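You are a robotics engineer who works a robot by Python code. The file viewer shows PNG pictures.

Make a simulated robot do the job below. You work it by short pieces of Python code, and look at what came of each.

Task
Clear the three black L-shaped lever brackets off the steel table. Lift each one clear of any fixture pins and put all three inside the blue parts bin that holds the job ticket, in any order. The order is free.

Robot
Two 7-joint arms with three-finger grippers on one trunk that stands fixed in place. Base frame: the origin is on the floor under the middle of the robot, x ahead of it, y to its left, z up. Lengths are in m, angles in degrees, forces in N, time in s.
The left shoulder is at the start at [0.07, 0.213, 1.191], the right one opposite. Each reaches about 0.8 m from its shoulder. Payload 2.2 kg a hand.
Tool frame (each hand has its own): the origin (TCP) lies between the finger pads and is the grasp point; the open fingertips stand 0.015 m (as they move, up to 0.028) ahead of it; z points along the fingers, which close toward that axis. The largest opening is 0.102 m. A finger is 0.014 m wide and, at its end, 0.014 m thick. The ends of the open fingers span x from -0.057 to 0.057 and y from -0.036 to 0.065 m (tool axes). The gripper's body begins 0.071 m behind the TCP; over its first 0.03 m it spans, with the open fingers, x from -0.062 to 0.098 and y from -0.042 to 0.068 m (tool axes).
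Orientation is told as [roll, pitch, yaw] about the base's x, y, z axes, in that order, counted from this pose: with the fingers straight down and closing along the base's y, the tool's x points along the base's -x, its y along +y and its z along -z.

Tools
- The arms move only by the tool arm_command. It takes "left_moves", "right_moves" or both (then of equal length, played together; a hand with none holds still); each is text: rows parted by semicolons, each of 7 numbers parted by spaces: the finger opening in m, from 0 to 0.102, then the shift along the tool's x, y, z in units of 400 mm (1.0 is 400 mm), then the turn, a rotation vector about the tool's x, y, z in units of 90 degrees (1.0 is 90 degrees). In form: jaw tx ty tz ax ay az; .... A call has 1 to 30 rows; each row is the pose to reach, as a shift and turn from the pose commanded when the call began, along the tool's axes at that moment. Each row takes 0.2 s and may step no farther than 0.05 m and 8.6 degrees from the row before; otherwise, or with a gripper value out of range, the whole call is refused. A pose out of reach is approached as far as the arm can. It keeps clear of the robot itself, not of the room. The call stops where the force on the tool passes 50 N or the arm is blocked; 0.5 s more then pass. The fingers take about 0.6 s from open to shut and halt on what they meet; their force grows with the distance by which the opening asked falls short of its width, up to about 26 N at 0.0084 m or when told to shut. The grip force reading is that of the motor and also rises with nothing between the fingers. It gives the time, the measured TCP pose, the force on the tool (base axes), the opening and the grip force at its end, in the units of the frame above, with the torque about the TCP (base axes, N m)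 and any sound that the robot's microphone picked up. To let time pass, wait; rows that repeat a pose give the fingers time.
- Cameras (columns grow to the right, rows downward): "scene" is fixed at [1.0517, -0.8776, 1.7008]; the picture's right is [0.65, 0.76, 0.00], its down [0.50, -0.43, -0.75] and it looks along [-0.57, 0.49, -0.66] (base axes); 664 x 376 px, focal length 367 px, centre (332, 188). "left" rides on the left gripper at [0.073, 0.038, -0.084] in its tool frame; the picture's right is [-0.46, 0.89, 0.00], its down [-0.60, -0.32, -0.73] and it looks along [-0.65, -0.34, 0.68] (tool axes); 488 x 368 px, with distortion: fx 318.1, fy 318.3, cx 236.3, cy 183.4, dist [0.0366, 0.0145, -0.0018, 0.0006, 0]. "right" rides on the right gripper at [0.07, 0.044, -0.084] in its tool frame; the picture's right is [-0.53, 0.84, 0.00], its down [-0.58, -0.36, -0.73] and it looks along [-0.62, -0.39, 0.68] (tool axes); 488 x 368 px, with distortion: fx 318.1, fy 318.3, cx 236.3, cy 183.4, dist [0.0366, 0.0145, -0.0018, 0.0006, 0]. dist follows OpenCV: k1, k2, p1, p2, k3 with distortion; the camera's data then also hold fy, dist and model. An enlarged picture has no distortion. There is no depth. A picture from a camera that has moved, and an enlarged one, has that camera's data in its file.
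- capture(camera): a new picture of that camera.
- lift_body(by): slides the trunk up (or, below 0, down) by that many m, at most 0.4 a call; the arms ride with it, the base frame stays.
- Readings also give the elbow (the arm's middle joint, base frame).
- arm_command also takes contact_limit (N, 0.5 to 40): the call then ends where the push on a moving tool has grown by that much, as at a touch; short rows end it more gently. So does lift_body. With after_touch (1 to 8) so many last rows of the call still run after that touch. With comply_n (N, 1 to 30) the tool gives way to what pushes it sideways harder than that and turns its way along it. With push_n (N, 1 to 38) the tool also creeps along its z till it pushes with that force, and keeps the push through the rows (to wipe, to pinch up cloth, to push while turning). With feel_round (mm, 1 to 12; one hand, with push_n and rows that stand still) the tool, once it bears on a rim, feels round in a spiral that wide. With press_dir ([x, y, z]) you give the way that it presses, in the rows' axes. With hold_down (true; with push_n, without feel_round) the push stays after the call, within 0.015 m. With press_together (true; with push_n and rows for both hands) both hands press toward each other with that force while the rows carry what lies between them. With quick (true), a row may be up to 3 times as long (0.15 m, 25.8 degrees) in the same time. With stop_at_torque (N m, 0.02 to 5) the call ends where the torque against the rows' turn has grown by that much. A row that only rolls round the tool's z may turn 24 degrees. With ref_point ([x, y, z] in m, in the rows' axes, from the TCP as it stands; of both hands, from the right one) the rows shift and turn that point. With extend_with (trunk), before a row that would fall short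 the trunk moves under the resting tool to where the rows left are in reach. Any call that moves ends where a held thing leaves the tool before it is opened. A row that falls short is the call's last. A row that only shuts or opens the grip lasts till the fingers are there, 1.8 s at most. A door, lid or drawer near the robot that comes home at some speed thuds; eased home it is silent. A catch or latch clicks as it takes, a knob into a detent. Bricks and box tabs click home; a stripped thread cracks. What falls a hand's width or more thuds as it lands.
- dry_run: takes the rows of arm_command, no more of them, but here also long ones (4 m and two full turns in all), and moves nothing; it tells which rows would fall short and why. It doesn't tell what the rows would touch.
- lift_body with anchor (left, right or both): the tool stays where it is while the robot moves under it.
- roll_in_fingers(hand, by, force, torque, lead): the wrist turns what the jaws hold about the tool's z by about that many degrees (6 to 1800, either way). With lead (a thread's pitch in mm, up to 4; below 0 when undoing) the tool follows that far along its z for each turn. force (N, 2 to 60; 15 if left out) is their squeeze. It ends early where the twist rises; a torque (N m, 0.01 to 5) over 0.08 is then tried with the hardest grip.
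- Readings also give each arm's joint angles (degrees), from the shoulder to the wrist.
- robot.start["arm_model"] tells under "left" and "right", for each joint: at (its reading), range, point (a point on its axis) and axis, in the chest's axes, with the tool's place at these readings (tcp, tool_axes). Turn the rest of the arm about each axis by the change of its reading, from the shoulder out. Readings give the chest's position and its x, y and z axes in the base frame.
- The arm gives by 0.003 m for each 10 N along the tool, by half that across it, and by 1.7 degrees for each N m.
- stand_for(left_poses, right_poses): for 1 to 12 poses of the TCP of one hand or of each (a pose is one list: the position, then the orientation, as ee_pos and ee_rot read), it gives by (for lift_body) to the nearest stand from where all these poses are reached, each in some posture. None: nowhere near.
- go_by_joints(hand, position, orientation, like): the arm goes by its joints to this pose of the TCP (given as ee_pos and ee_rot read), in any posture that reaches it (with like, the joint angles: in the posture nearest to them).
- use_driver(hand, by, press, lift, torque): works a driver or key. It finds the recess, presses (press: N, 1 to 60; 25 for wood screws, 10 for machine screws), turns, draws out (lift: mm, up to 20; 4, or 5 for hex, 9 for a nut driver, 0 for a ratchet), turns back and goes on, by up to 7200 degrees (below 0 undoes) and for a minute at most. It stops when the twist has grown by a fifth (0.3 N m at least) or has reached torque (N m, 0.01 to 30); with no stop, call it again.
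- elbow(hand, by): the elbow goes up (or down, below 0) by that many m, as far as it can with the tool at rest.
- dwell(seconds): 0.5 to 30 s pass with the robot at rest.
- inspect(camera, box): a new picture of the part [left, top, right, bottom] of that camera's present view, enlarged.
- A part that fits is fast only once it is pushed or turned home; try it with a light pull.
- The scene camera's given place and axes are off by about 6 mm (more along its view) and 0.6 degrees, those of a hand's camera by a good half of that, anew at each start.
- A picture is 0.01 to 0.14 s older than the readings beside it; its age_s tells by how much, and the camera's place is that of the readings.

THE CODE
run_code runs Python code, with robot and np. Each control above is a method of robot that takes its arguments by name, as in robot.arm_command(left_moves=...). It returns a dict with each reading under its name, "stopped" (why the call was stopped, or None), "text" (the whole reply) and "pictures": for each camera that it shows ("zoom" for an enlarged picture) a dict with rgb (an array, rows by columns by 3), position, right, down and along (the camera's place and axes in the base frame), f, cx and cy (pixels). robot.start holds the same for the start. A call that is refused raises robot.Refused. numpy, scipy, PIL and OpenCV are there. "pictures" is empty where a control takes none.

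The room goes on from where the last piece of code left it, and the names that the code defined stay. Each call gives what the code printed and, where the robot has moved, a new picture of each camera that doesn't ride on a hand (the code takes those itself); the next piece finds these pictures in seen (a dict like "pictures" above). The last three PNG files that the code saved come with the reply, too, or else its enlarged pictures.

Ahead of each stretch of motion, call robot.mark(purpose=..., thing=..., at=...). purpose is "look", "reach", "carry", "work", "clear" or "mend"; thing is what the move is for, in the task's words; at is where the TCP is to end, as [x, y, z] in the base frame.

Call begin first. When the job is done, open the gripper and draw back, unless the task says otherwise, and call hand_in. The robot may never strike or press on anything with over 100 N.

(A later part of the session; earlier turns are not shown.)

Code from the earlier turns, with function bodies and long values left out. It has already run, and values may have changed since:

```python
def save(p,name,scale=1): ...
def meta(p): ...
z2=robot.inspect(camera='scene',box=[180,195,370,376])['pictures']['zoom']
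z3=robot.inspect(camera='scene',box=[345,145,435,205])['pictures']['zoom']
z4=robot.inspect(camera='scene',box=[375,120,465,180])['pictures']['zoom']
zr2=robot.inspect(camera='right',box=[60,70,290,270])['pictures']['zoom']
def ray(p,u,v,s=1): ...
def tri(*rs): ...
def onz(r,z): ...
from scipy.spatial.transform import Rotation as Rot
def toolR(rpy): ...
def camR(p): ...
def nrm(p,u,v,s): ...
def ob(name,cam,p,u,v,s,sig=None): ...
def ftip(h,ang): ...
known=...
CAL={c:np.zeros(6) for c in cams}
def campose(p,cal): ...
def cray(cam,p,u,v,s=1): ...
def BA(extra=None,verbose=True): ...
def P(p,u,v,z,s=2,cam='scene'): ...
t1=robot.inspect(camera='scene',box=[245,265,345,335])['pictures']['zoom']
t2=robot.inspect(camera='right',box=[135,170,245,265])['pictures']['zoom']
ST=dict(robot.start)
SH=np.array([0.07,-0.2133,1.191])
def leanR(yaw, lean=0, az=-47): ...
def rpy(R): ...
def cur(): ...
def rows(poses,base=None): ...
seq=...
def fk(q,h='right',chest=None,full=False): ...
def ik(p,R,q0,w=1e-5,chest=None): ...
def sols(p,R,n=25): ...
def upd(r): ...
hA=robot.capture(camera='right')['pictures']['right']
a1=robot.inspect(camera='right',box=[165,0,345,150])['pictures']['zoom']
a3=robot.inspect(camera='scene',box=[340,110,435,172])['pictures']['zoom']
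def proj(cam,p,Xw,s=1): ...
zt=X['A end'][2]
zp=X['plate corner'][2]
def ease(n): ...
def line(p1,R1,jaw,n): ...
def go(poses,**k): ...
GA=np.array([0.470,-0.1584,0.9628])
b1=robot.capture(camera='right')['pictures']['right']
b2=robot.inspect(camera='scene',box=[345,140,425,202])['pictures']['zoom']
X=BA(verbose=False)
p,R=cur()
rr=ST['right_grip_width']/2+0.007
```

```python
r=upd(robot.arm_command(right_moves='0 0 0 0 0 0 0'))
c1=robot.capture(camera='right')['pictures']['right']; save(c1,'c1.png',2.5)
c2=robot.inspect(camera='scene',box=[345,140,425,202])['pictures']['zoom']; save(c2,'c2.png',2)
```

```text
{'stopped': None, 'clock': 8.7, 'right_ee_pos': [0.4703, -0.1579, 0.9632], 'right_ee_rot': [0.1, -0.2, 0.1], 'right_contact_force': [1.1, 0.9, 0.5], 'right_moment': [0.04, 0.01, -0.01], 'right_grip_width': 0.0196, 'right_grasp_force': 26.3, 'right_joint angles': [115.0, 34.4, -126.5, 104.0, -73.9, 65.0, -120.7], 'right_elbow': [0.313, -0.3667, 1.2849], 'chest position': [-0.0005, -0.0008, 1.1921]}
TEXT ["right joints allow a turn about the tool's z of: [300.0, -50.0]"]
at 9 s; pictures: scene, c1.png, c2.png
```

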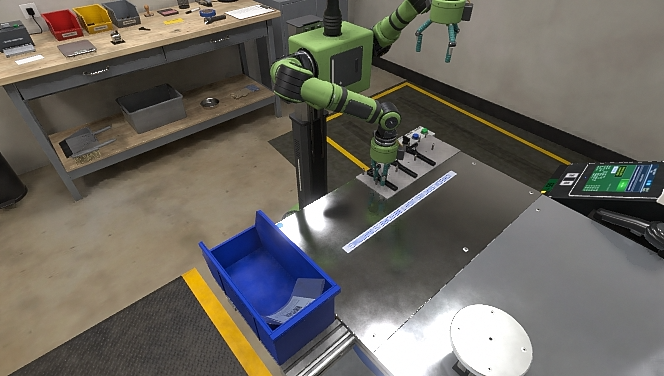

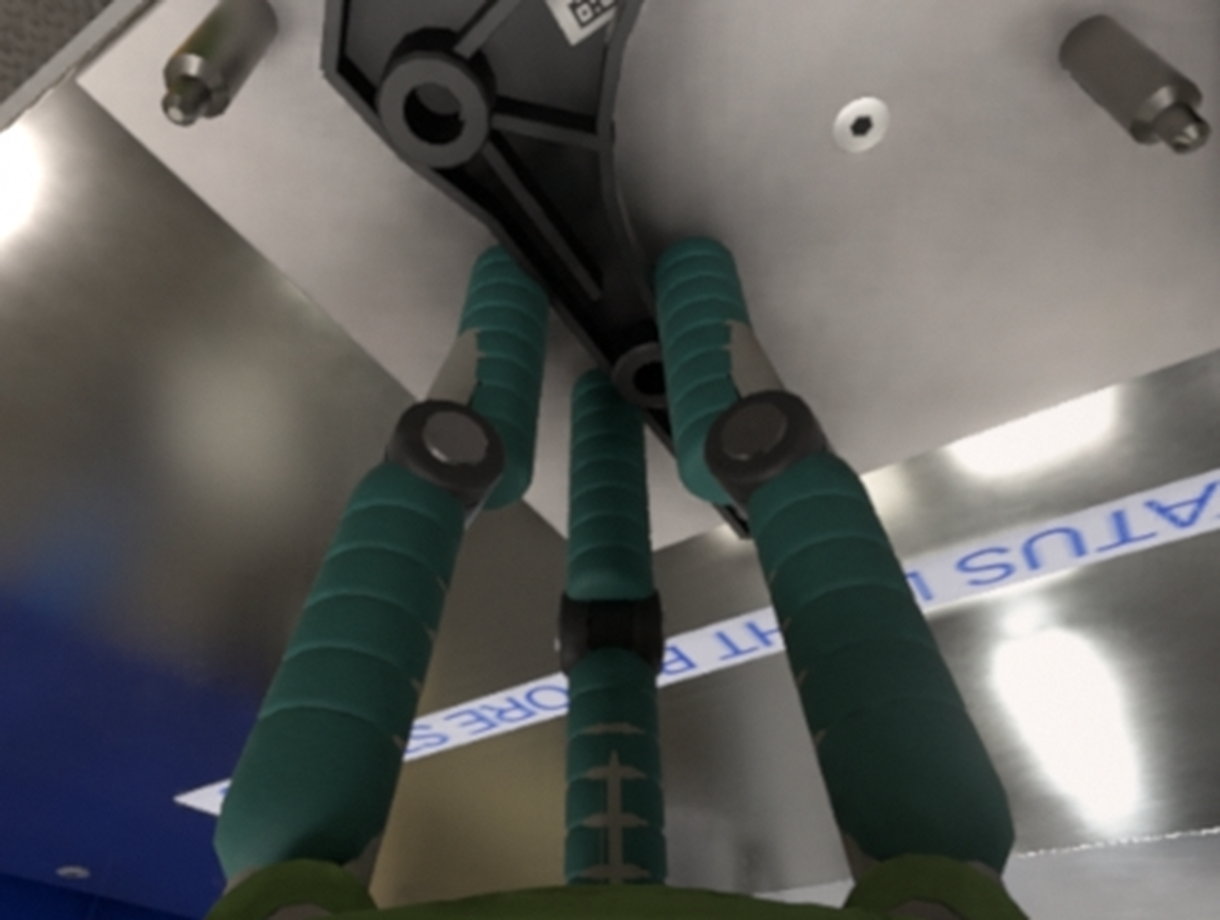

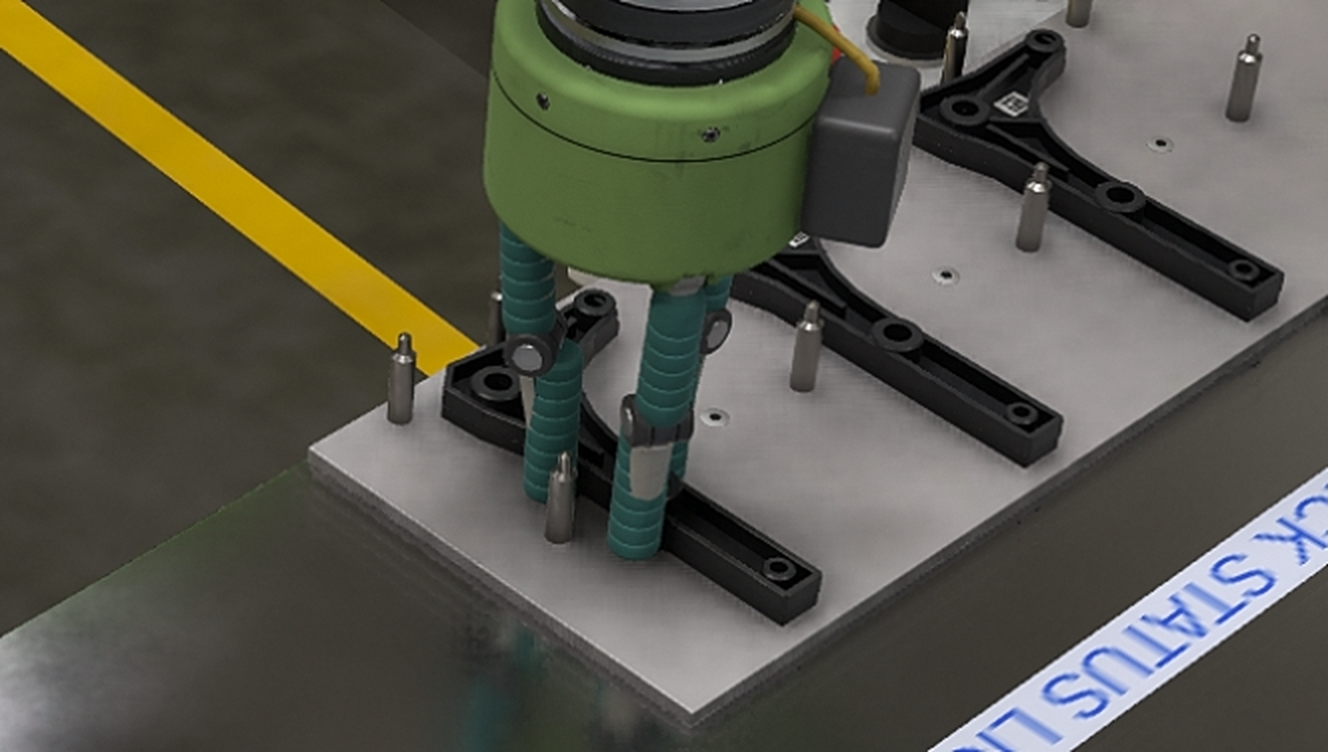

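```python
for n,l in {
'top far -y':[('scene',z2,657,603,2),('right',zr2,621,880,2.5)],
'top near +y':[('scene',z2,603,63,2),('right',zr2,441,385,2.5)],
'top near -y':[('scene',z2,348,202,2),('right',zr2,143,560,2.5)],
'front lip +y':[('scene',z2,584,123,2),('right',zr2,408,214,2.5)],
'inner far -y':[('scene',t1,415,722,2),('right',t2,484,838,2.5)],
'inner far +y':[('scene',t1,1076,222,2),('right',t2,975,664,2.5)],
}.items(): print(n,*tri(*[cray(*a) for a in l]))
for z in (0.90,0.91,0.92):
    print(z,'floor corner +y',P(z2,612,213,z),'floor edge',P(z2,455,305,z),'floor side',P(z2,750,352,z),'floor -y side',P(zr2,258,333,z,2.5,'right'),P(zr2,510,543,z,2.5,'right'),'outer far',P(z2,911,525,z),P(z2,682,708,z))
def cyl(cx,cy,r,z0,z1,n=16,m=6):
    a=np.linspace(0,2*np.pi,n,endpoint=False)
    return np.array([[cx+r*np.cos(t),cy+r*np.sin(t),z] for z in np.linspace(z0,z1,m) for t in a])
def rbox(ang,r0,r1,hw,z0,z1):
    e=np.array([np.cos(np.radians(ang)),np.sin(np.radians(ang))]);f=np.array([-e[1],e[0]])
    return np.array([[*(e*r+f*w),z] for r in np.linspace(r0,r1,5) for w in np.linspace(-hw,hw,3) for z in np.linspace(z0,z1,8)])
def handpts(jaw):
    rr=jaw/2+0.007; L=[]
    for a in (90,210,330):
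        c,s=np.cos(np.radians(a)),np.sin(np.radians(a))
        L+=[cyl(rr*c,rr*s,0.007,0.028,-0.025,8),rbox(a,rr,rr+0.018,0.01,-0.017,-0.036)]
    L+=[cyl(0,0,0.043,-0.071,-0.128,32,10),cyl(0,0,0.036,-0.128,-0.18,16),rbox(150,0.04,0.064,0.014,-0.073,-0.12),rbox(32,0.04,0.107,0.016,-0.071,-0.118)]
    return np.vstack(L)
outl=np.array([[0.533,-0.162],[0.533,-0.147],[0.47,-0.147],[0.44,-0.138],[0.427,-0.12],[0.421,-0.102],[0.408,-0.102],[0.406,-0.159],[0.415,-0.166],[0.44,-0.162]])
BR=np.array([[-(x-0.4703),y+0.158,z] for x,y in outl for z in (0.031,0.019)])
def boxd(Q,lo,hi):
    d=np.maximum(np.array(lo)-Q,Q-np.array(hi)); return np.linalg.norm(np.maximum(d,0),axis=1)+np.minimum(d.max(1),0)
WALLS={'+y':([0.405,-0.590,0.9],[0.74,-0.579,1.056]),'-y':([0.405,-0.749,0.9],[0.74,-0.738,1.056]),'front':([0.40,-0.75,0.9],[0.426,-0.58,0.98]),'ticket':([0.592,-0.75,0.9],[0.74,-0.58,0.97]),'ticket2':([0.62,-0.75,0.9],[0.74,-0.58,1.056])}
def clear(p,R,jaw=0.042,held=True):
    Q=np.vstack([handpts(jaw),BR]) if held else handpts(jaw); Q=Q@R.T+p
    return {k:round(float(boxd(Q,*b).min()),4) for k,b in WALLS.items()}
def reach(p,R): return np.linalg.norm(np.array(p)-0.2135*R[:,2]-SH)
for yaw in (-130,-140,-150):
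  for ln,az in ((9,-47),(11,-47),(13,-47)):
    for p in ([0.49,-0.66,0.945],):
        R=leanR(yaw,ln,az); print(yaw,ln,az,p,round(reach(p,R),3),clear(np.array(p),R),'z rel',(BR@R.T)[:,2].min().round(4),(handpts(0.02)@R.T)[:,2].min().round(4),(handpts(0.04)@R.T)[:,2].min().round(4))
```

```text
top far -y [ 0.7397 -0.7494  1.0557] [0.6, 0.6]
top near +y [ 0.4354 -0.5803  1.0525] [0.4, 0.4]
top near -y [ 0.4374 -0.748   1.0561] [0.6, 0.6]
front lip +y [ 0.4038 -0.5867  0.9789] [0.4, 0.4]
inner far -y [ 0.7259 -0.7421  1.0551] [0.4, 0.4]
inner far +y [ 0.7257 -0.5917  1.0568] [1.3, 1.3]
0.9 floor corner +y [ 0.4177 -0.5855  0.9   ] floor edge [ 0.4154 -0.7032  0.9   ] floor side [ 0.5691 -0.5823  0.9   ] floor -y side [ 0.4439 -0.7551  0.9   ] [ 0.6212 -0.7565  0.9   ] outer far [ 0.7222 -0.5836  0.9   ] [ 0.7202 -0.7398  0.9   ]
0.91 floor corner +y [ 0.4256 -0.5892  0.91  ] floor edge [ 0.4234 -0.7054  0.91  ] floor side [ 0.5751 -0.586   0.91  ] floor -y side [ 0.4399 -0.7461  0.91  ] [ 0.614  -0.7474  0.91  ] outer far [ 0.7263 -0.5872  0.91  ] [ 0.7243 -0.7416  0.91  ]
0.92 floor corner +y [ 0.4335 -0.5928  0.92  ] floor edge [ 0.4313 -0.7076  0.92  ] floor side [ 0.5811 -0.5897  0.92  ] floor -y side [ 0.436 -0.737  0.92 ] [ 0.6069 -0.7383  0.92  ] outer far [ 0.7304 -0.5909  0.92  ] [ 0.7284 -0.7433  0.92  ]
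-130 9 -47 [0.49, -0.66, 0.945] 0.581 {'+y': 0.0095, '-y': 0.0195, 'front': 0.0137, 'ticket': 0.0162, 'ticket2': 0.0314} z rel -0.0329 -0.0303 -0.0313
-130 11 -47 [0.49, -0.66, 0.945] 0.574 {'+y': 0.0067, '-y': 0.0188, 'front': 0.013, 'ticket': 0.0156, 'ticket2': 0.0333} z rel -0.0332 -0.0308 -0.0319
-130 13 -47 [0.49, -0.66, 0.945] 0.566 {'+y': 0.0039, '-y': 0.0181, 'front': 0.0123, 'ticket': 0.0151, 'ticket2': 0.0352} z rel -0.0335 -0.0311 -0.0325
-140 9 -47 [0.49, -0.66, 0.945] 0.581 {'+y': 0.0142, '-y': 0.0218, 'front': 0.0134, 'ticket': 0.0155, 'ticket2': 0.03} z rel -0.0318 -0.0302 -0.031
-140 11 -47 [0.49, -0.66, 0.945] 0.574 {'+y': 0.0109, '-y': 0.0238, 'front': 0.0127, 'ticket': 0.015, 'ticket2': 0.032} z rel -0.0318 -0.0306 -0.0316
-140 13 -47 [0.49, -0.66, 0.945] 0.566 {'+y': 0.0078, '-y': 0.0243, 'front': 0.012, 'ticket': 0.0146, 'ticket2': 0.034} z rel -0.0318 -0.0309 -0.0322
-150 9 -47 [0.49, -0.66, 0.945] 0.581 {'+y': 0.0142, '-y': 0.0242, 'front': 0.0099, 'ticket': 0.0173, 'ticket2': 0.0306} z rel -0.0334 -0.0305 -0.0316
-150 11 -47 [0.49, -0.66, 0.945] 0.574 {'+y': 0.0109, '-y': 0.0262, 'front': 0.0104, 'ticket': 0.0169, 'ticket2': 0.0326} z rel -0.0339 -0.031 -0.0323
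-150 13 -47 [0.49, -0.66, 0.945] 0.566 {'+y': 0.0077, '-y': 0.0282, 'front': 0.0109, 'ticket': 0.0165, 'ticket2': 0.0345} z rel -0.0343 -0.0314 -0.033
at 9 s; pictures: none, as the robot has not moved
```

```python
from scipy.interpolate import BSpline
WALLS['+y']=([0.403,-0.591,0.9],[0.74,-0.579,1.056]);WALLS['-y']=([0.403,-0.751,0.9],[0.74,-0.741,1.056]);WALLS['front']=([0.40,-0.75,0.9],[0.429,-0.58,0.98])
def spline(ctrl,jaw,vmax=0.046,wmax=8.0,acc=0.3,k=2):
    C=np.array(ctrl,float);n=len(C);k=min(k,n-1)
    kn=np.r_[np.zeros(k),np.linspace(0,1,n-k+1),np.ones(k)]
    D=BSpline(kn,C,k)(np.linspace(0,1,600))
    Rs=Rot.from_matrix([leanR(d[3],d[4]) for d in D])
    ds=np.maximum(np.linalg.norm(np.diff(D[:,:3],axis=0),axis=1)/vmax,np.degrees((Rs[:-1].inv()*Rs[1:]).magnitude())/wmax)+1e-9
    s=np.r_[0,np.cumsum(ds)];sm=(s[1:]+s[:-1])/2
    v=np.minimum(1,np.sqrt(2*acc*np.minimum(sm,s[-1]-sm)))
    t=np.r_[0,np.cumsum(ds/v)];N=int(np.ceil(t[-1]))
    out=[]
    for tt in np.linspace(0,t[-1],N+1)[1:]:
        d=np.array([np.interp(tt,t,D[:,i]) for i in range(5)]);out.append((jaw,d[:3],leanR(d[3],d[4])))
    return out
PL=np.array([0.493,-0.663]);YW=-138;LN=11
def carry_ctrl(G):
    return [[*G,0,0],[G[0],G[1],1.0,0,0],[G[0],G[1],1.06,0,0],[0.475,-0.44,1.125,-100,8],[*PL,1.125,YW,14]]
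p,_=cur()
path=spline(carry_ctrl(p)+[[*PL,1.10,YW,13.5]],0)
for j,q,R in path: print(q,rpy(R).round(0),round(reach(q,R),3),min(clear(q,R,0.02).values()))
down=[(0,[*PL,1.0],leanR(YW,LN)),(0,[*PL,0.94],leanR(YW,LN))]
print(len(path),robot.dry_run(right_moves=rows(path+down))['text'])
print(reach([*PL,0.947],leanR(YW,LN)),clear(np.array([*PL,0.947]),leanR(YW,LN)),ik(np.array([*PL,0.947]),leanR(YW,LN),np.array([90,63,-103,35,-83,73,-73.])))
```

```text
[ 0.4703 -0.1579  0.9708] [0. 0. 0.] 0.404 0.3781
[ 0.4703 -0.1579  0.9913] [0. 0. 0.] 0.404 0.3782
[ 0.4703 -0.1579  1.0247] [0. 0. 0.] 0.407 0.3802
[ 0.4706 -0.175   1.0512] [-0. -0. -6.] 0.408 0.3677
[ 0.4709 -0.1968  1.0622] [ -1.  -1. -14.] 0.408 0.349
[ 0.4713 -0.2186  1.0704] [ -1.  -2. -21.] 0.408 0.3288
[ 0.4717 -0.2403  1.0773] [ -1.  -2. -29.] 0.409 0.3037
[ 0.472  -0.2621  1.0834] [ -1.  -3. -37.] 0.41 0.2749
[ 0.4724 -0.2839  1.0889] [ -0.  -4. -45.] 0.413 0.2469
[ 0.4728 -0.3057  1.094 ] [  0.  -4. -52.] 0.417 0.2199
[ 0.4732 -0.3281  1.0989] [  1.  -5. -60.] 0.422 0.1936
[ 0.4738 -0.3513  1.1036] [  2.  -5. -68.] 0.428 0.1676
[ 0.4745 -0.3755  1.1081] [  3.  -5. -76.] 0.435 0.1421
[ 0.4754 -0.401   1.1124] [  4.  -6. -83.] 0.444 0.1171
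[ 0.4765 -0.4279  1.1163] [  5.  -5. -91.] 0.454 0.0926
[ 0.4778 -0.4569  1.1197] [  7.  -5. -99.] 0.467 0.0684
[ 0.4796 -0.4887  1.1226] [   8.   -5. -107.] 0.482 0.0489
[ 0.482  -0.5246  1.1245] [   9.   -4. -114.] 0.5 0.0417
[ 0.4853 -0.5672  1.1249] [  11.   -3. -122.] 0.524 0.0394
[ 0.4888 -0.6106  1.1225] [  12.   -2. -129.] 0.549 0.0345
[ 0.4914 -0.6432  1.1166] [  13.   -1. -135.] 0.569 0.0308
[ 0.4928 -0.6606  1.1068] [  14.    0. -138.] 0.579 0.034
[ 0.493 -0.663  1.1  ] [  13.    0. -138.] 0.579 0.0279
23 every row is in reach
0.5776700279886667 {'+y': 0.0133, '-y': 0.0236, 'front': 0.0126, 'ticket': 0.0119, 'ticket2': 0.029} (array([  88.8942,   59.1915, -101.9881,   26.5637,  -81.3723,   73.0715,
        -74.6468]), np.float64(2.5276403854744947e-06))
at 9 s; pictures: scene
```

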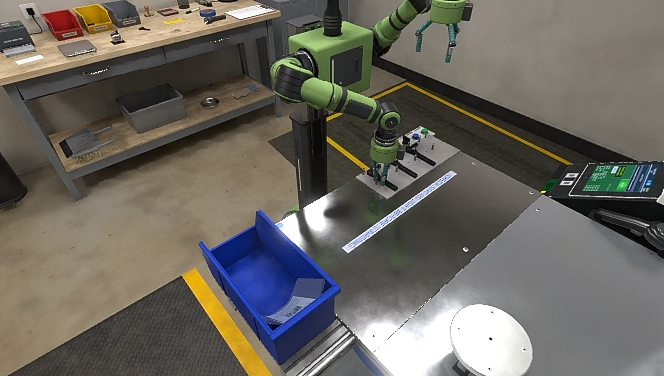

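```python
robot.mark(purpose='carry',thing='black L-shaped lever bracket (first) to the blue parts bin',at=[0.493,-0.663,0.947])
r=go(path)
d1=robot.capture(camera='right')['pictures']['right']; save(d1,'d1.png',2.5)
d2=robot.inspect(camera='scene',box=[170,150,370,376])['pictures']['zoom']; save(d2,'d2.png',2)
```

```text
{'stopped': None, 'clock': 13.9, 'right_ee_pos': [0.4894, -0.6632, 1.1018], 'right_ee_rot': [13.5, -0.3, -138.0], 'right_contact_force': [-0.4, -0.4, -0.1], 'right_moment': [0.01, 0.04, 0.01], 'right_grip_width': 0.0196, 'right_grasp_force': 26.0, 'right_joint angles': [115.9, 56.5, -120.4, 25.8, -80.1, 85.9, -75.7], 'right_elbow': [0.2424, -0.4517, 1.2597], 'chest position': [-0.0, 0.0007, 1.1903]}
TEXT ["right joints allow a turn about the tool's z of: [250.0, -90.0]"]
at 14 s; pictures: scene, d1.png, d2.png
```

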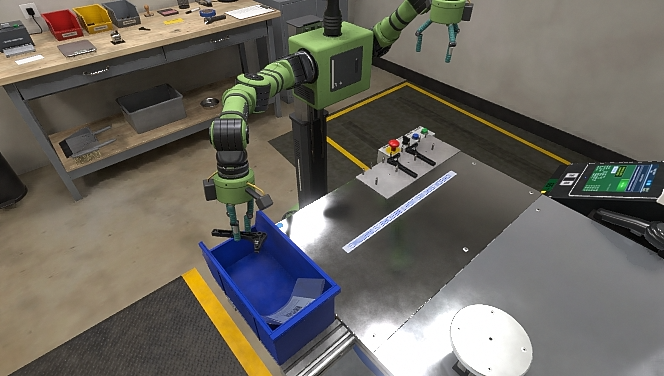

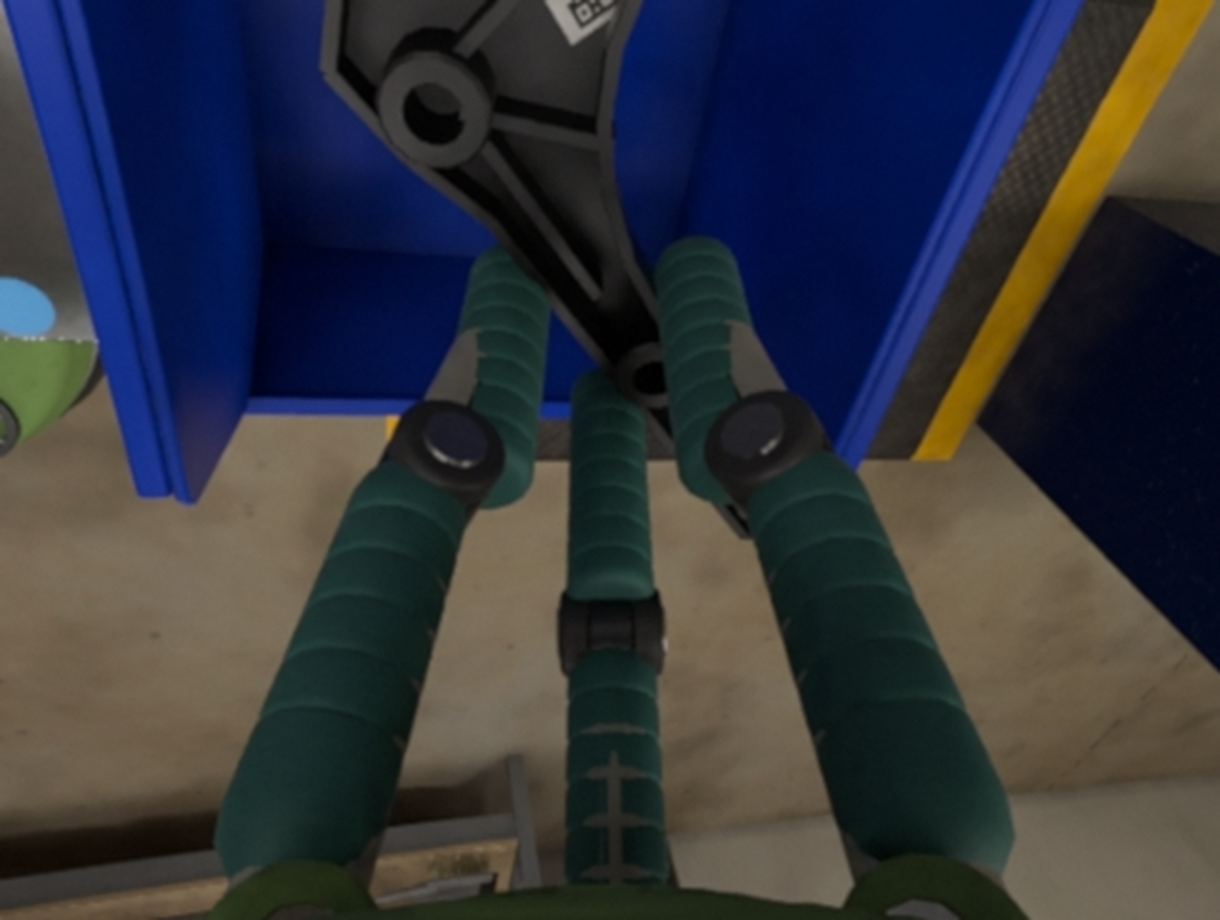

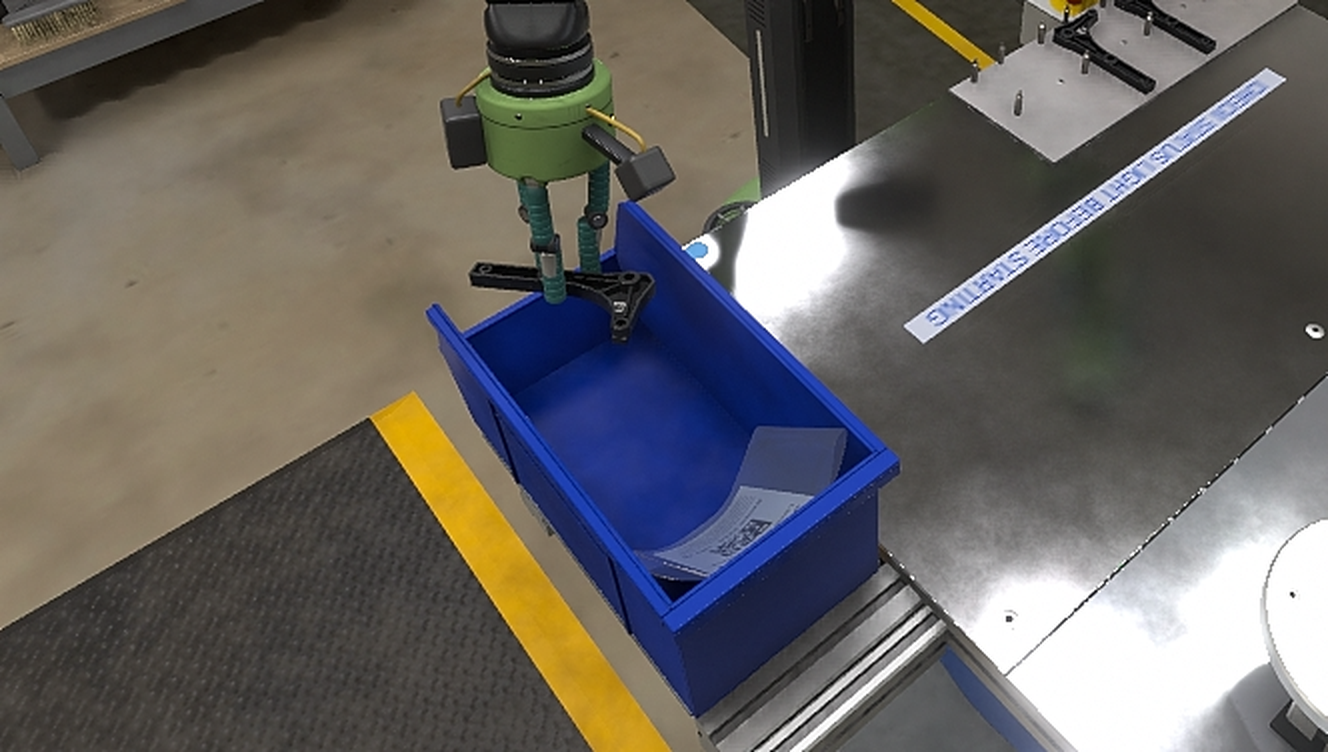

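```python
for n,l in {
'floor corner +y':[('scene',z2,612,213,2),('right',d1,263,243,2.5)],
'front lip +y':[('scene',z2,584,123,2),('right',d1,245,413,2.5)],
'top near +y':[('scene',z2,603,63,2),('right',d1,138,496,2.5)],
'top near +y in':[('scene',z2,587,68,2),('right',d1,192,505,2.5)],
}.items(): print(n,*tri(*[cray(*a) for a in l]))
print(P(d1,78,0,1.055,2.5,'right'),P(d1,1050,0,1.055,2.5,'right'),P(d1,840,445,1.055,2.5,'right'))
for z in (0.91,0.915,0.92): print(z,P(d1,735,0,z,2.5,'right'),P(d1,682,230,z,2.5,'right'),P(d1,240,0,z,2.5,'right'),P(d1,465,256,z,2.5,'right'))
```

```text
floor corner +y [ 0.4299 -0.5904  0.9149] [0.7, 0.7]
front lip +y [ 0.408  -0.5891  0.9843] [1.0, 1.0]
top near +y [ 0.4244 -0.5756  1.0416] [0.3, 0.3]
top near +y in [ 0.4273 -0.5882  1.048 ] [0.5, 0.5]
[ 0.5283 -0.5898  1.055 ] [ 0.5471 -0.7441  1.055 ] [ 0.4493 -0.7418  1.055 ]
0.91 [ 0.5228 -0.744   0.91  ] [ 0.4443 -0.7443  0.91  ] [ 0.5033 -0.5907  0.91  ] [ 0.4281 -0.6603  0.91  ]
0.915 [ 0.5234 -0.742   0.915 ] [ 0.4463 -0.7423  0.915 ] [ 0.5042 -0.5914  0.915 ] [ 0.4304 -0.6598  0.915 ]
0.92 [ 0.524 -0.74   0.92 ] [ 0.4483 -0.7403  0.92  ] [ 0.5052 -0.5921  0.92  ] [ 0.4327 -0.6593  0.92  ]
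at 14 s; pictures: none, as the robot has not moved
```

```python
r=go(line([*PL,0.956],leanR(YW,LN),0,8))
assert r['stopped'] is None
r=go(line([*PL,0.9455],leanR(YW,LN),0,4),contact_limit=3.5)
e1=robot.capture(camera='right')['pictures']['right']; save(e1,'e1.png',2.5)
e2=robot.inspect(camera='scene',box=[180,185,360,340])['pictures']['zoom']; save(e2,'e2.png',2)
```

```text
{'stopped': None, 'clock': 15.9, 'right_ee_pos': [0.4971, -0.664, 0.9562], 'right_ee_rot': [11.2, 0.7, -137.9], 'right_contact_force': [1.3, -0.7, -0.1], 'right_moment': [0.0, -0.02, 0.01], 'right_grip_width': 0.0196, 'right_grasp_force': 26.2, 'right_joint angles': [93.6, 57.6, -115.1, 24.6, -70.9, 71.8, -76.4], 'right_elbow': [0.2536, -0.4534, 1.1884], 'chest position': [0.0001, 0.0006, 1.1903]}
TEXT ["right joints allow a turn about the tool's z of: [250.0, -90.0]"]
{'stopped': "stopped in row 4 (right hand): the force on the tool changed by as much as was asked; the commanded pose now lies on the row's line, as far along as the tool got", 'clock': 17.3, 'right_ee_pos': [0.4926, -0.6609, 0.9493], 'right_ee_rot': [11.2, 0.3, -138.5], 'right_contact_force': [-0.5, 1.1, 1.2], 'right_moment': [0.0, 0.09, 0.01], 'right_grip_width': 0.0196, 'right_grasp_force': 26.2, 'right_joint angles': [94.0, 59.2, -115.8, 28.5, -72.2, 70.7, -73.6], 'right_elbow': [0.2486, -0.4608, 1.1921], 'chest position': [-0.0001, 0.0008, 1.1902]}
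TEXT ["right joints allow a turn about the tool's z of: [250.0, -100.0]", "stopped in row 4 (right hand): the force on the tool changed by as much as was asked; the commanded pose now lies on the row's line, as far along as the tool got"]
at 17 s; pictures: scene, e1.png, e2.png
```

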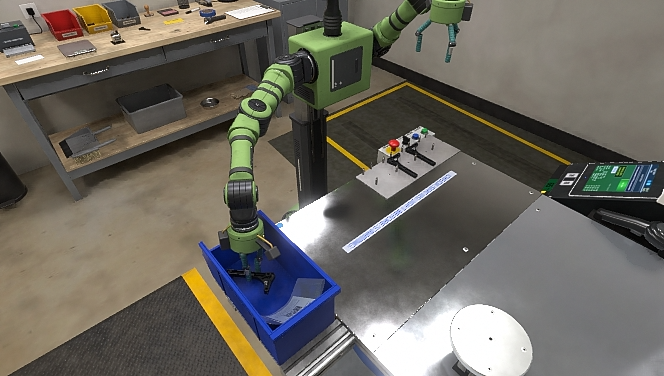

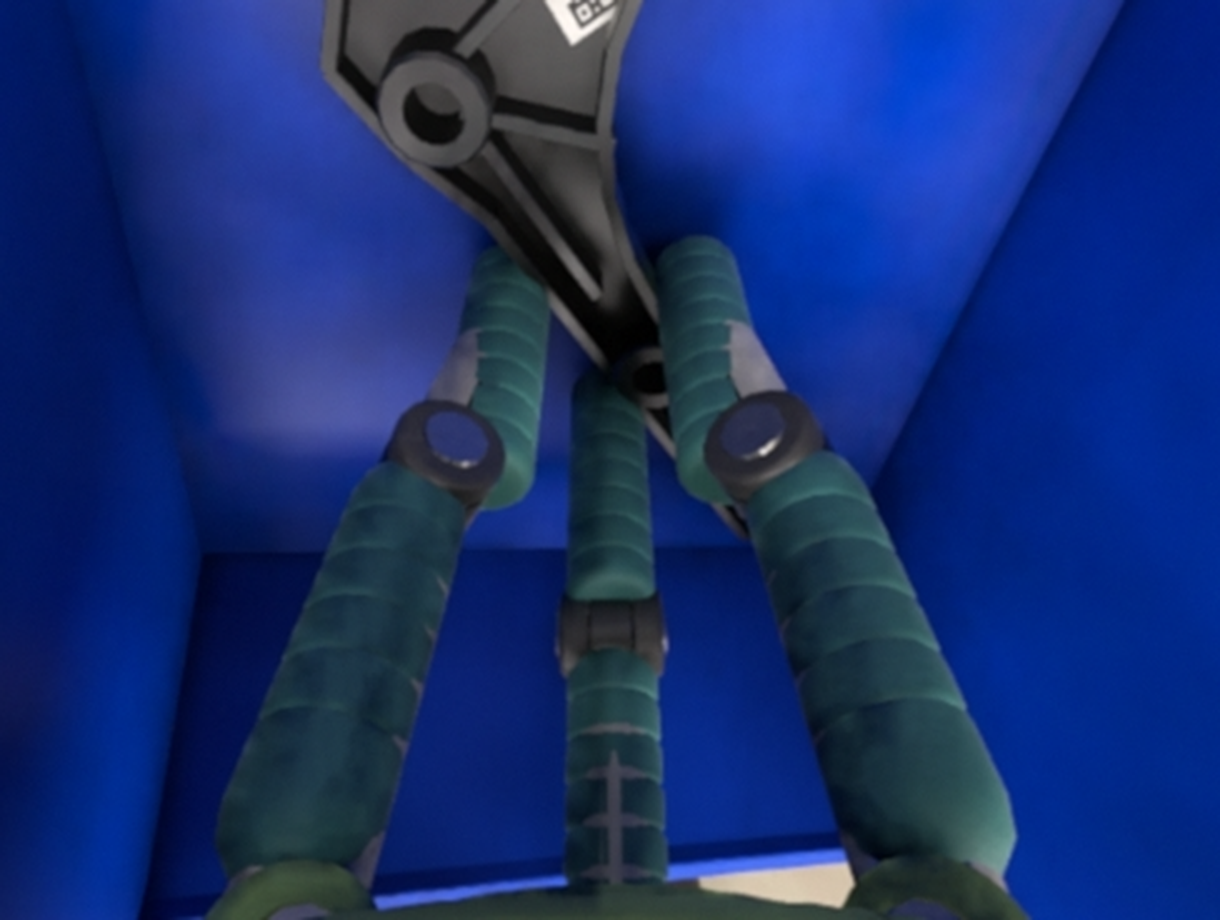

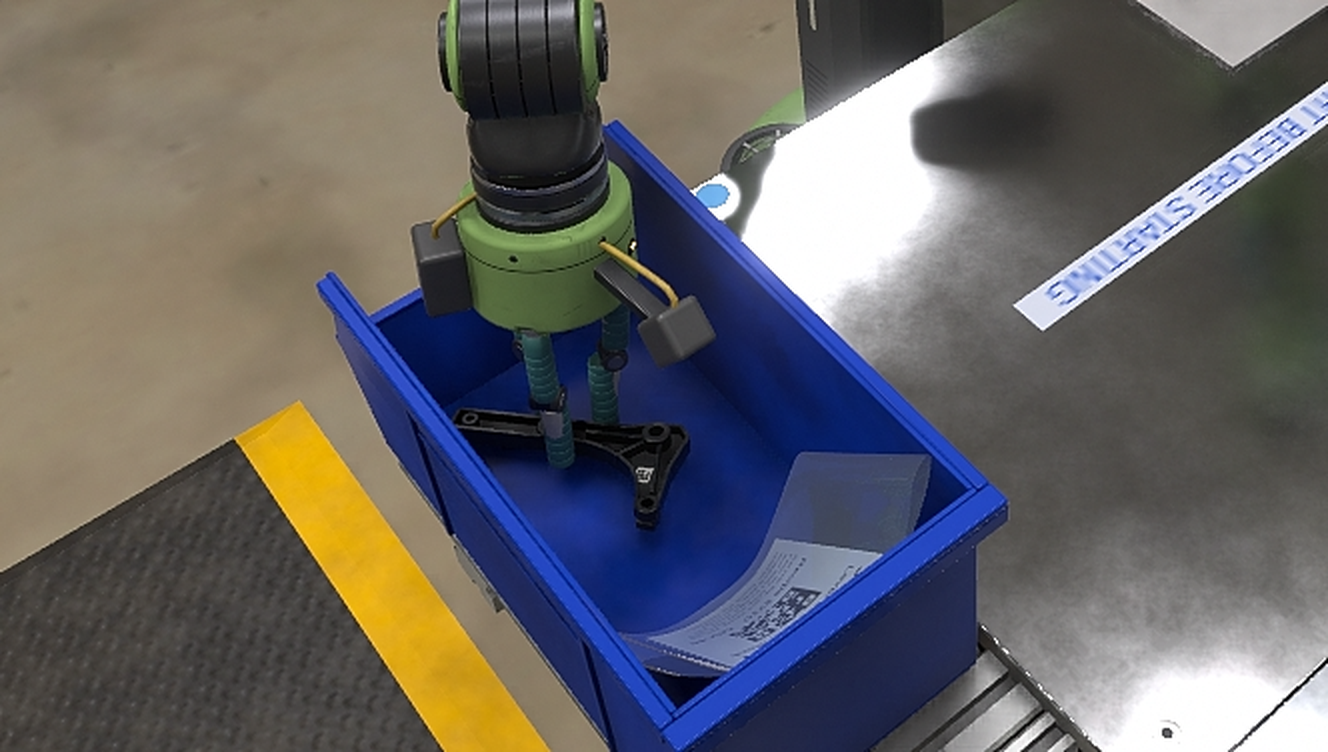

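```python
PLACED=[cur()]
def release(name):
    robot.mark(purpose='clear',thing=name,at=[*PL.tolist(),1.10])
    r=upd(robot.arm_command(right_moves='0.044 0 0 0 0 0 0'))
    assert r['right_grip_width']>0.038
    r=go(line([*PL,1.10],leanR(YW,13.5),0.044,6))
    assert r['stopped'] is None
def back_path(G,zh=1.0):
    p,_=cur()
    return spline([[*p,YW,13.5],[p[0],p[1],1.12,YW,14],[0.475,-0.44,1.12,-100,8],[G[0],G[1],1.045,0,0],[G[0],G[1],zh,0,0]],0.044)
release('black L-shaped lever bracket (first)')
f1=robot.capture(camera='right')['pictures']['right']; save(f1,'f1.png',2)
GB=np.array([0.470,-0.0598,0.9625]);GC=np.array([0.470,0.0378,0.9625])
bp=back_path(GB); t=robot.dry_run(right_moves=rows(bp))['text']; print(len(bp),t); assert 'every row' in t
robot.mark(purpose='reach',thing='black L-shaped lever bracket (second)',at=GB.tolist())
r=go(bp)
f2=robot.capture(camera='right')['pictures']['right']; save(f2,'f2.png',2.5)
f3=robot.inspect(camera='scene',box=[180,195,360,350])['pictures']['zoom']; save(f3,'f3.png',2)
```

```text
{'stopped': None, 'clock': 17.8, 'right_ee_pos': [0.4929, -0.6611, 0.9507], 'right_ee_rot': [11.2, 0.2, -138.5], 'right_contact_force': [0.0, 0.9, 1.7], 'right_moment': [0.0, 0.02, -0.03], 'right_grip_width': 0.0412, 'right_grasp_force': 0.0, 'right_joint angles': [94.1, 59.2, -115.8, 28.5, -72.3, 70.8, -73.5], 'right_elbow': [0.2486, -0.4608, 1.1921], 'chest position': [-0.0, 0.0011, 1.1903]}
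TEXT ["right joints allow a turn about the tool's z of: [250.0, -100.0]"]
{'stopped': None, 'clock': 19.9, 'right_ee_pos': [0.4945, -0.6644, 1.0992], 'right_ee_rot': [13.2, 0.1, -137.6], 'right_contact_force': [-0.1, 0.5, -0.3], 'right_moment': [0.01, 0.01, -0.03], 'right_grip_width': 0.0414, 'right_grasp_force': 0.1, 'right_joint angles': [111.3, 52.5, -115.6, 15.8, -80.3, 86.9, -81.0], 'right_elbow': [0.2634, -0.4372, 1.2534], 'chest position': [0.0001, 0.0008, 1.1903]}
TEXT ["right joints allow a turn about the tool's z of: [260.0, -90.0]"]
21 every row is in reach
{'stopped': None, 'clock': 24.7, 'right_ee_pos': [0.4705, -0.0584, 1.0], 'right_ee_rot': [-0.2, 0.1, -0.1], 'right_contact_force': [-0.3, 0.1, 0.1], 'right_moment': [-0.01, -0.02, -0.01], 'right_grip_width': 0.0414, 'right_grasp_force': 0.1, 'right_joint angles': [106.3, 22.9, -107.4, 96.2, -75.9, 78.0, -110.4], 'right_elbow': [0.351, -0.3076, 1.2625], 'chest position': [-0.0007, 0.0001, 1.1919]}
TEXT ["right joints allow a turn about the tool's z of: [300.0, -60.0]"]
at 25 s; pictures: scene, f1.png, f2.png, f3.png
```

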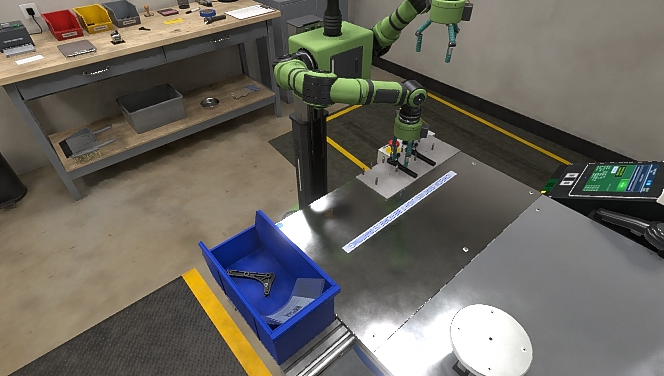

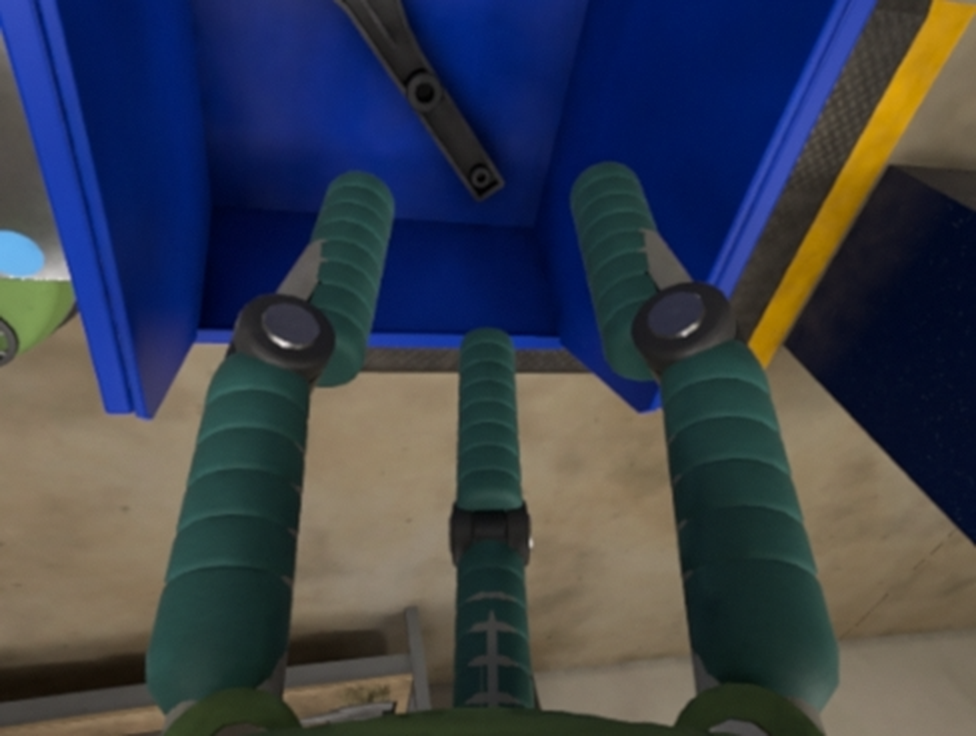

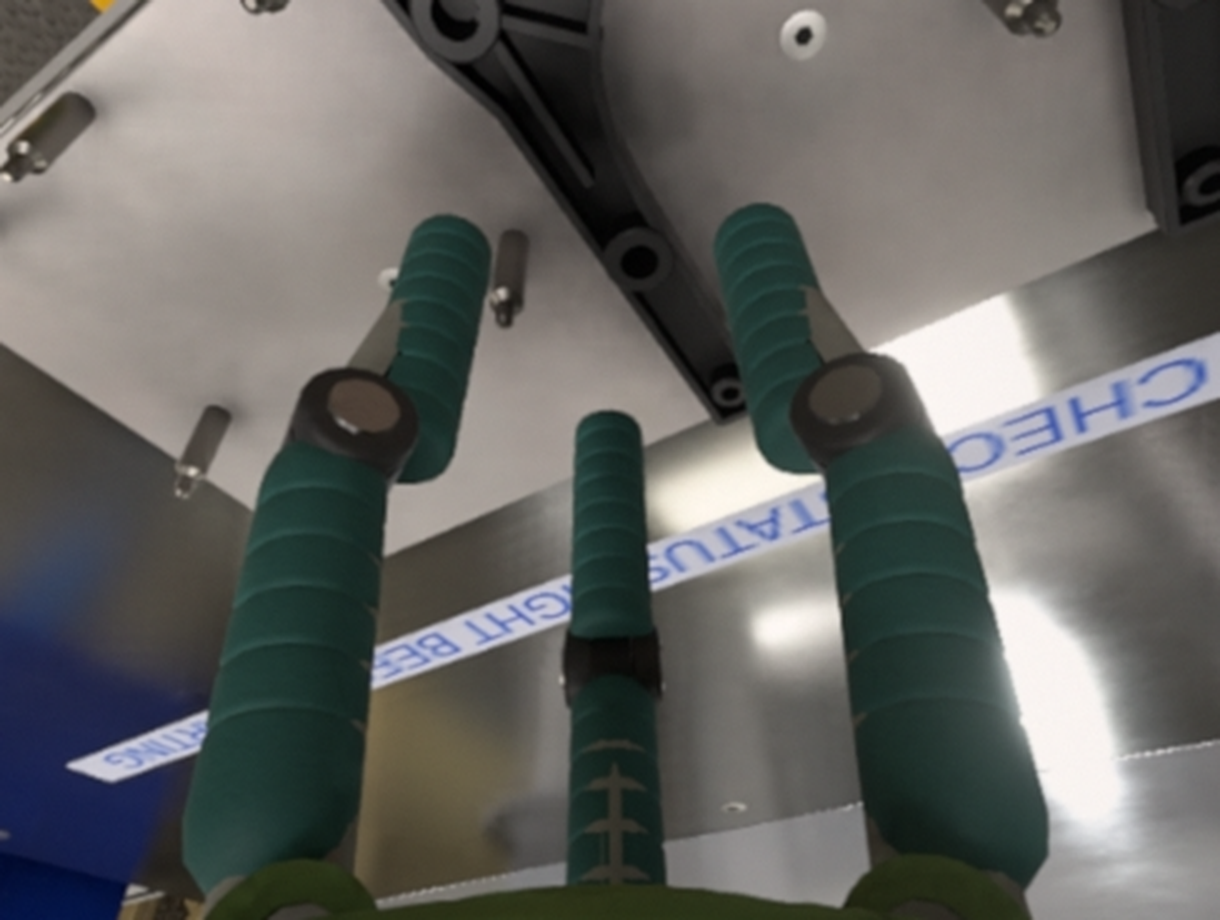

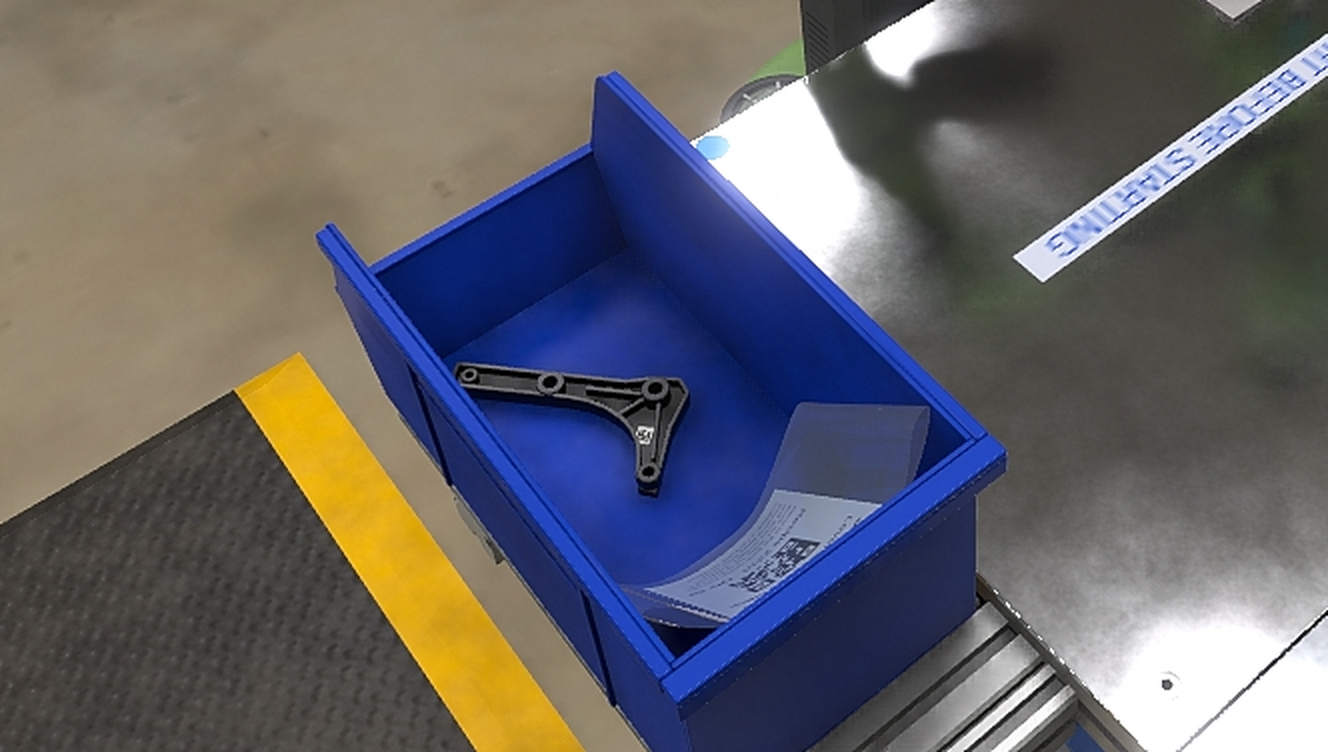

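```python
Am=P(b1,659,372,0.945,2.5,'right');Bm=P(f2,639,261,0.945,2.5,'right')
print('A mid',Am,'B mid',Bm,'B end',P(f2,729,393,0.9436,2.5,'right'),'B pin',P(f2,504,321,0.9606,2.5,'right'),'C end',P(f2,1210,186,0.9436,2.5,'right'))
print('in bin',[P(f3,u,v,0.929) for u,v in ((468,374),(550,382),(655,387),(649,469))])
GB=np.array([Bm[0]-0.0095,Bm[1]-0.004,0.9625]);print(GB)
assert abs(GB[1]+0.0598)<0.002 and abs(GB[0]-0.470)<0.002
robot.mark(purpose='reach',thing='black L-shaped lever bracket (second)',at=GB.tolist())
r=go(line(GB,leanR(0),0.044,4))
assert r['stopped'] is None and np.linalg.norm(r['right_contact_force'])<4 and np.linalg.norm(np.array(r['right_ee_pos'])-GB)<0.003
r=upd(robot.arm_command(right_moves='0 0 0 0 0 0 0'))
c3=robot.capture(camera='right')['pictures']['right']; save(c3,'c3.png',2.5)
c4=robot.inspect(camera='scene',box=[360,125,450,190])['pictures']['zoom']; save(c4,'c4.png',2)
```

```text
A mid [ 0.4788 -0.1526  0.945 ] B mid [ 0.4787 -0.0586  0.945 ] B end [ 0.523  -0.0591  0.9436] B pin [ 0.4671 -0.0832  0.9606] C end [0.5241 0.039  0.9436]
in bin [array([ 0.457 , -0.7058,  0.929 ]), array([ 0.4898, -0.6761,  0.929 ]), array([ 0.5287, -0.6366,  0.929 ]), array([ 0.5679, -0.6664,  0.929 ])]
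[ 0.4692 -0.0626  0.9625]
Traceback (most recent call last):
  File "code25", line 6, in <module>
    assert abs(GB[1]+0.0598)<0.002 and abs(GB[0]-0.470)<0.002
           ^^^^^^^^^^^^^^^^^^^^^^^^^^^^^^^^^^^^^^^^^^^^^^^^^^
AssertionError
at 25 s; pictures: none, as the robot has not moved
```

```python
rc=robot.capture(camera='right'); f4=rc['pictures']['right']; print(rc['text']); print(meta(f4)); print(meta(f2))
print('A pin',P(f2,182,493,0.9606,2.5,'right'), 'in b1',P(b1,499,452,0.9606,2.5,'right'))
f5=robot.inspect(camera='right',box=[150,0,350,180])['pictures']['zoom']; save(f5,'f5.png',2.5)
f6=robot.inspect(camera='scene',box=[365,125,445,190])['pictures']['zoom']; save(f6,'f6.png',2)
print(np.abs(f4['rgb'].astype(float)-f2['rgb']).mean())
p,R=cur(); rr=ST['right_grip_width']/2+0.007
for a in (-30,210,90): print(a,proj('scene',f6,p+R@[rr*np.cos(np.radians(a)),rr*np.sin(np.radians(a)),0.028],2))
```

```text
taken
{'position': array([ 0.4   , -0.0166,  1.0843]), 'right': array([ 0.5372,  0.8435, -0.0027]), 'down': array([ 0.577 , -0.3653,  0.7305]), 'along': array([ 0.6151, -0.394 , -0.6829]), 'f': 318.1, 'cx': 236.3, 'cy': 183.4, 'fy': 318.3, 'dist': array([ 0.0366,  0.0145, -0.0018,  0.0006,  0.    ]), 'model': 'radial', 'age_s': 0.038}
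{'position': array([ 0.4   , -0.0166,  1.0843]), 'right': array([ 0.5372,  0.8435, -0.0027]), 'down': array([ 0.577 , -0.3653,  0.7305]), 'along': array([ 0.6151, -0.394 , -0.6829]), 'f': 318.1, 'cx': 236.3, 'cy': 183.4, 'fy': 318.3, 'dist': array([ 0.0366,  0.0145, -0.0018,  0.0006,  0.    ]), 'model': 'radial', 'age_s': 0.038}
A pin [ 0.4667 -0.1805  0.9606] in b1 [ 0.4675 -0.1775  0.9606]
2.7242905826799717
-30 [540.1327 387.1818]
210 [668.1118 463.6857]
90 [697.9451 368.4906]
at 25 s; pictures: f5.png, f6.png
```

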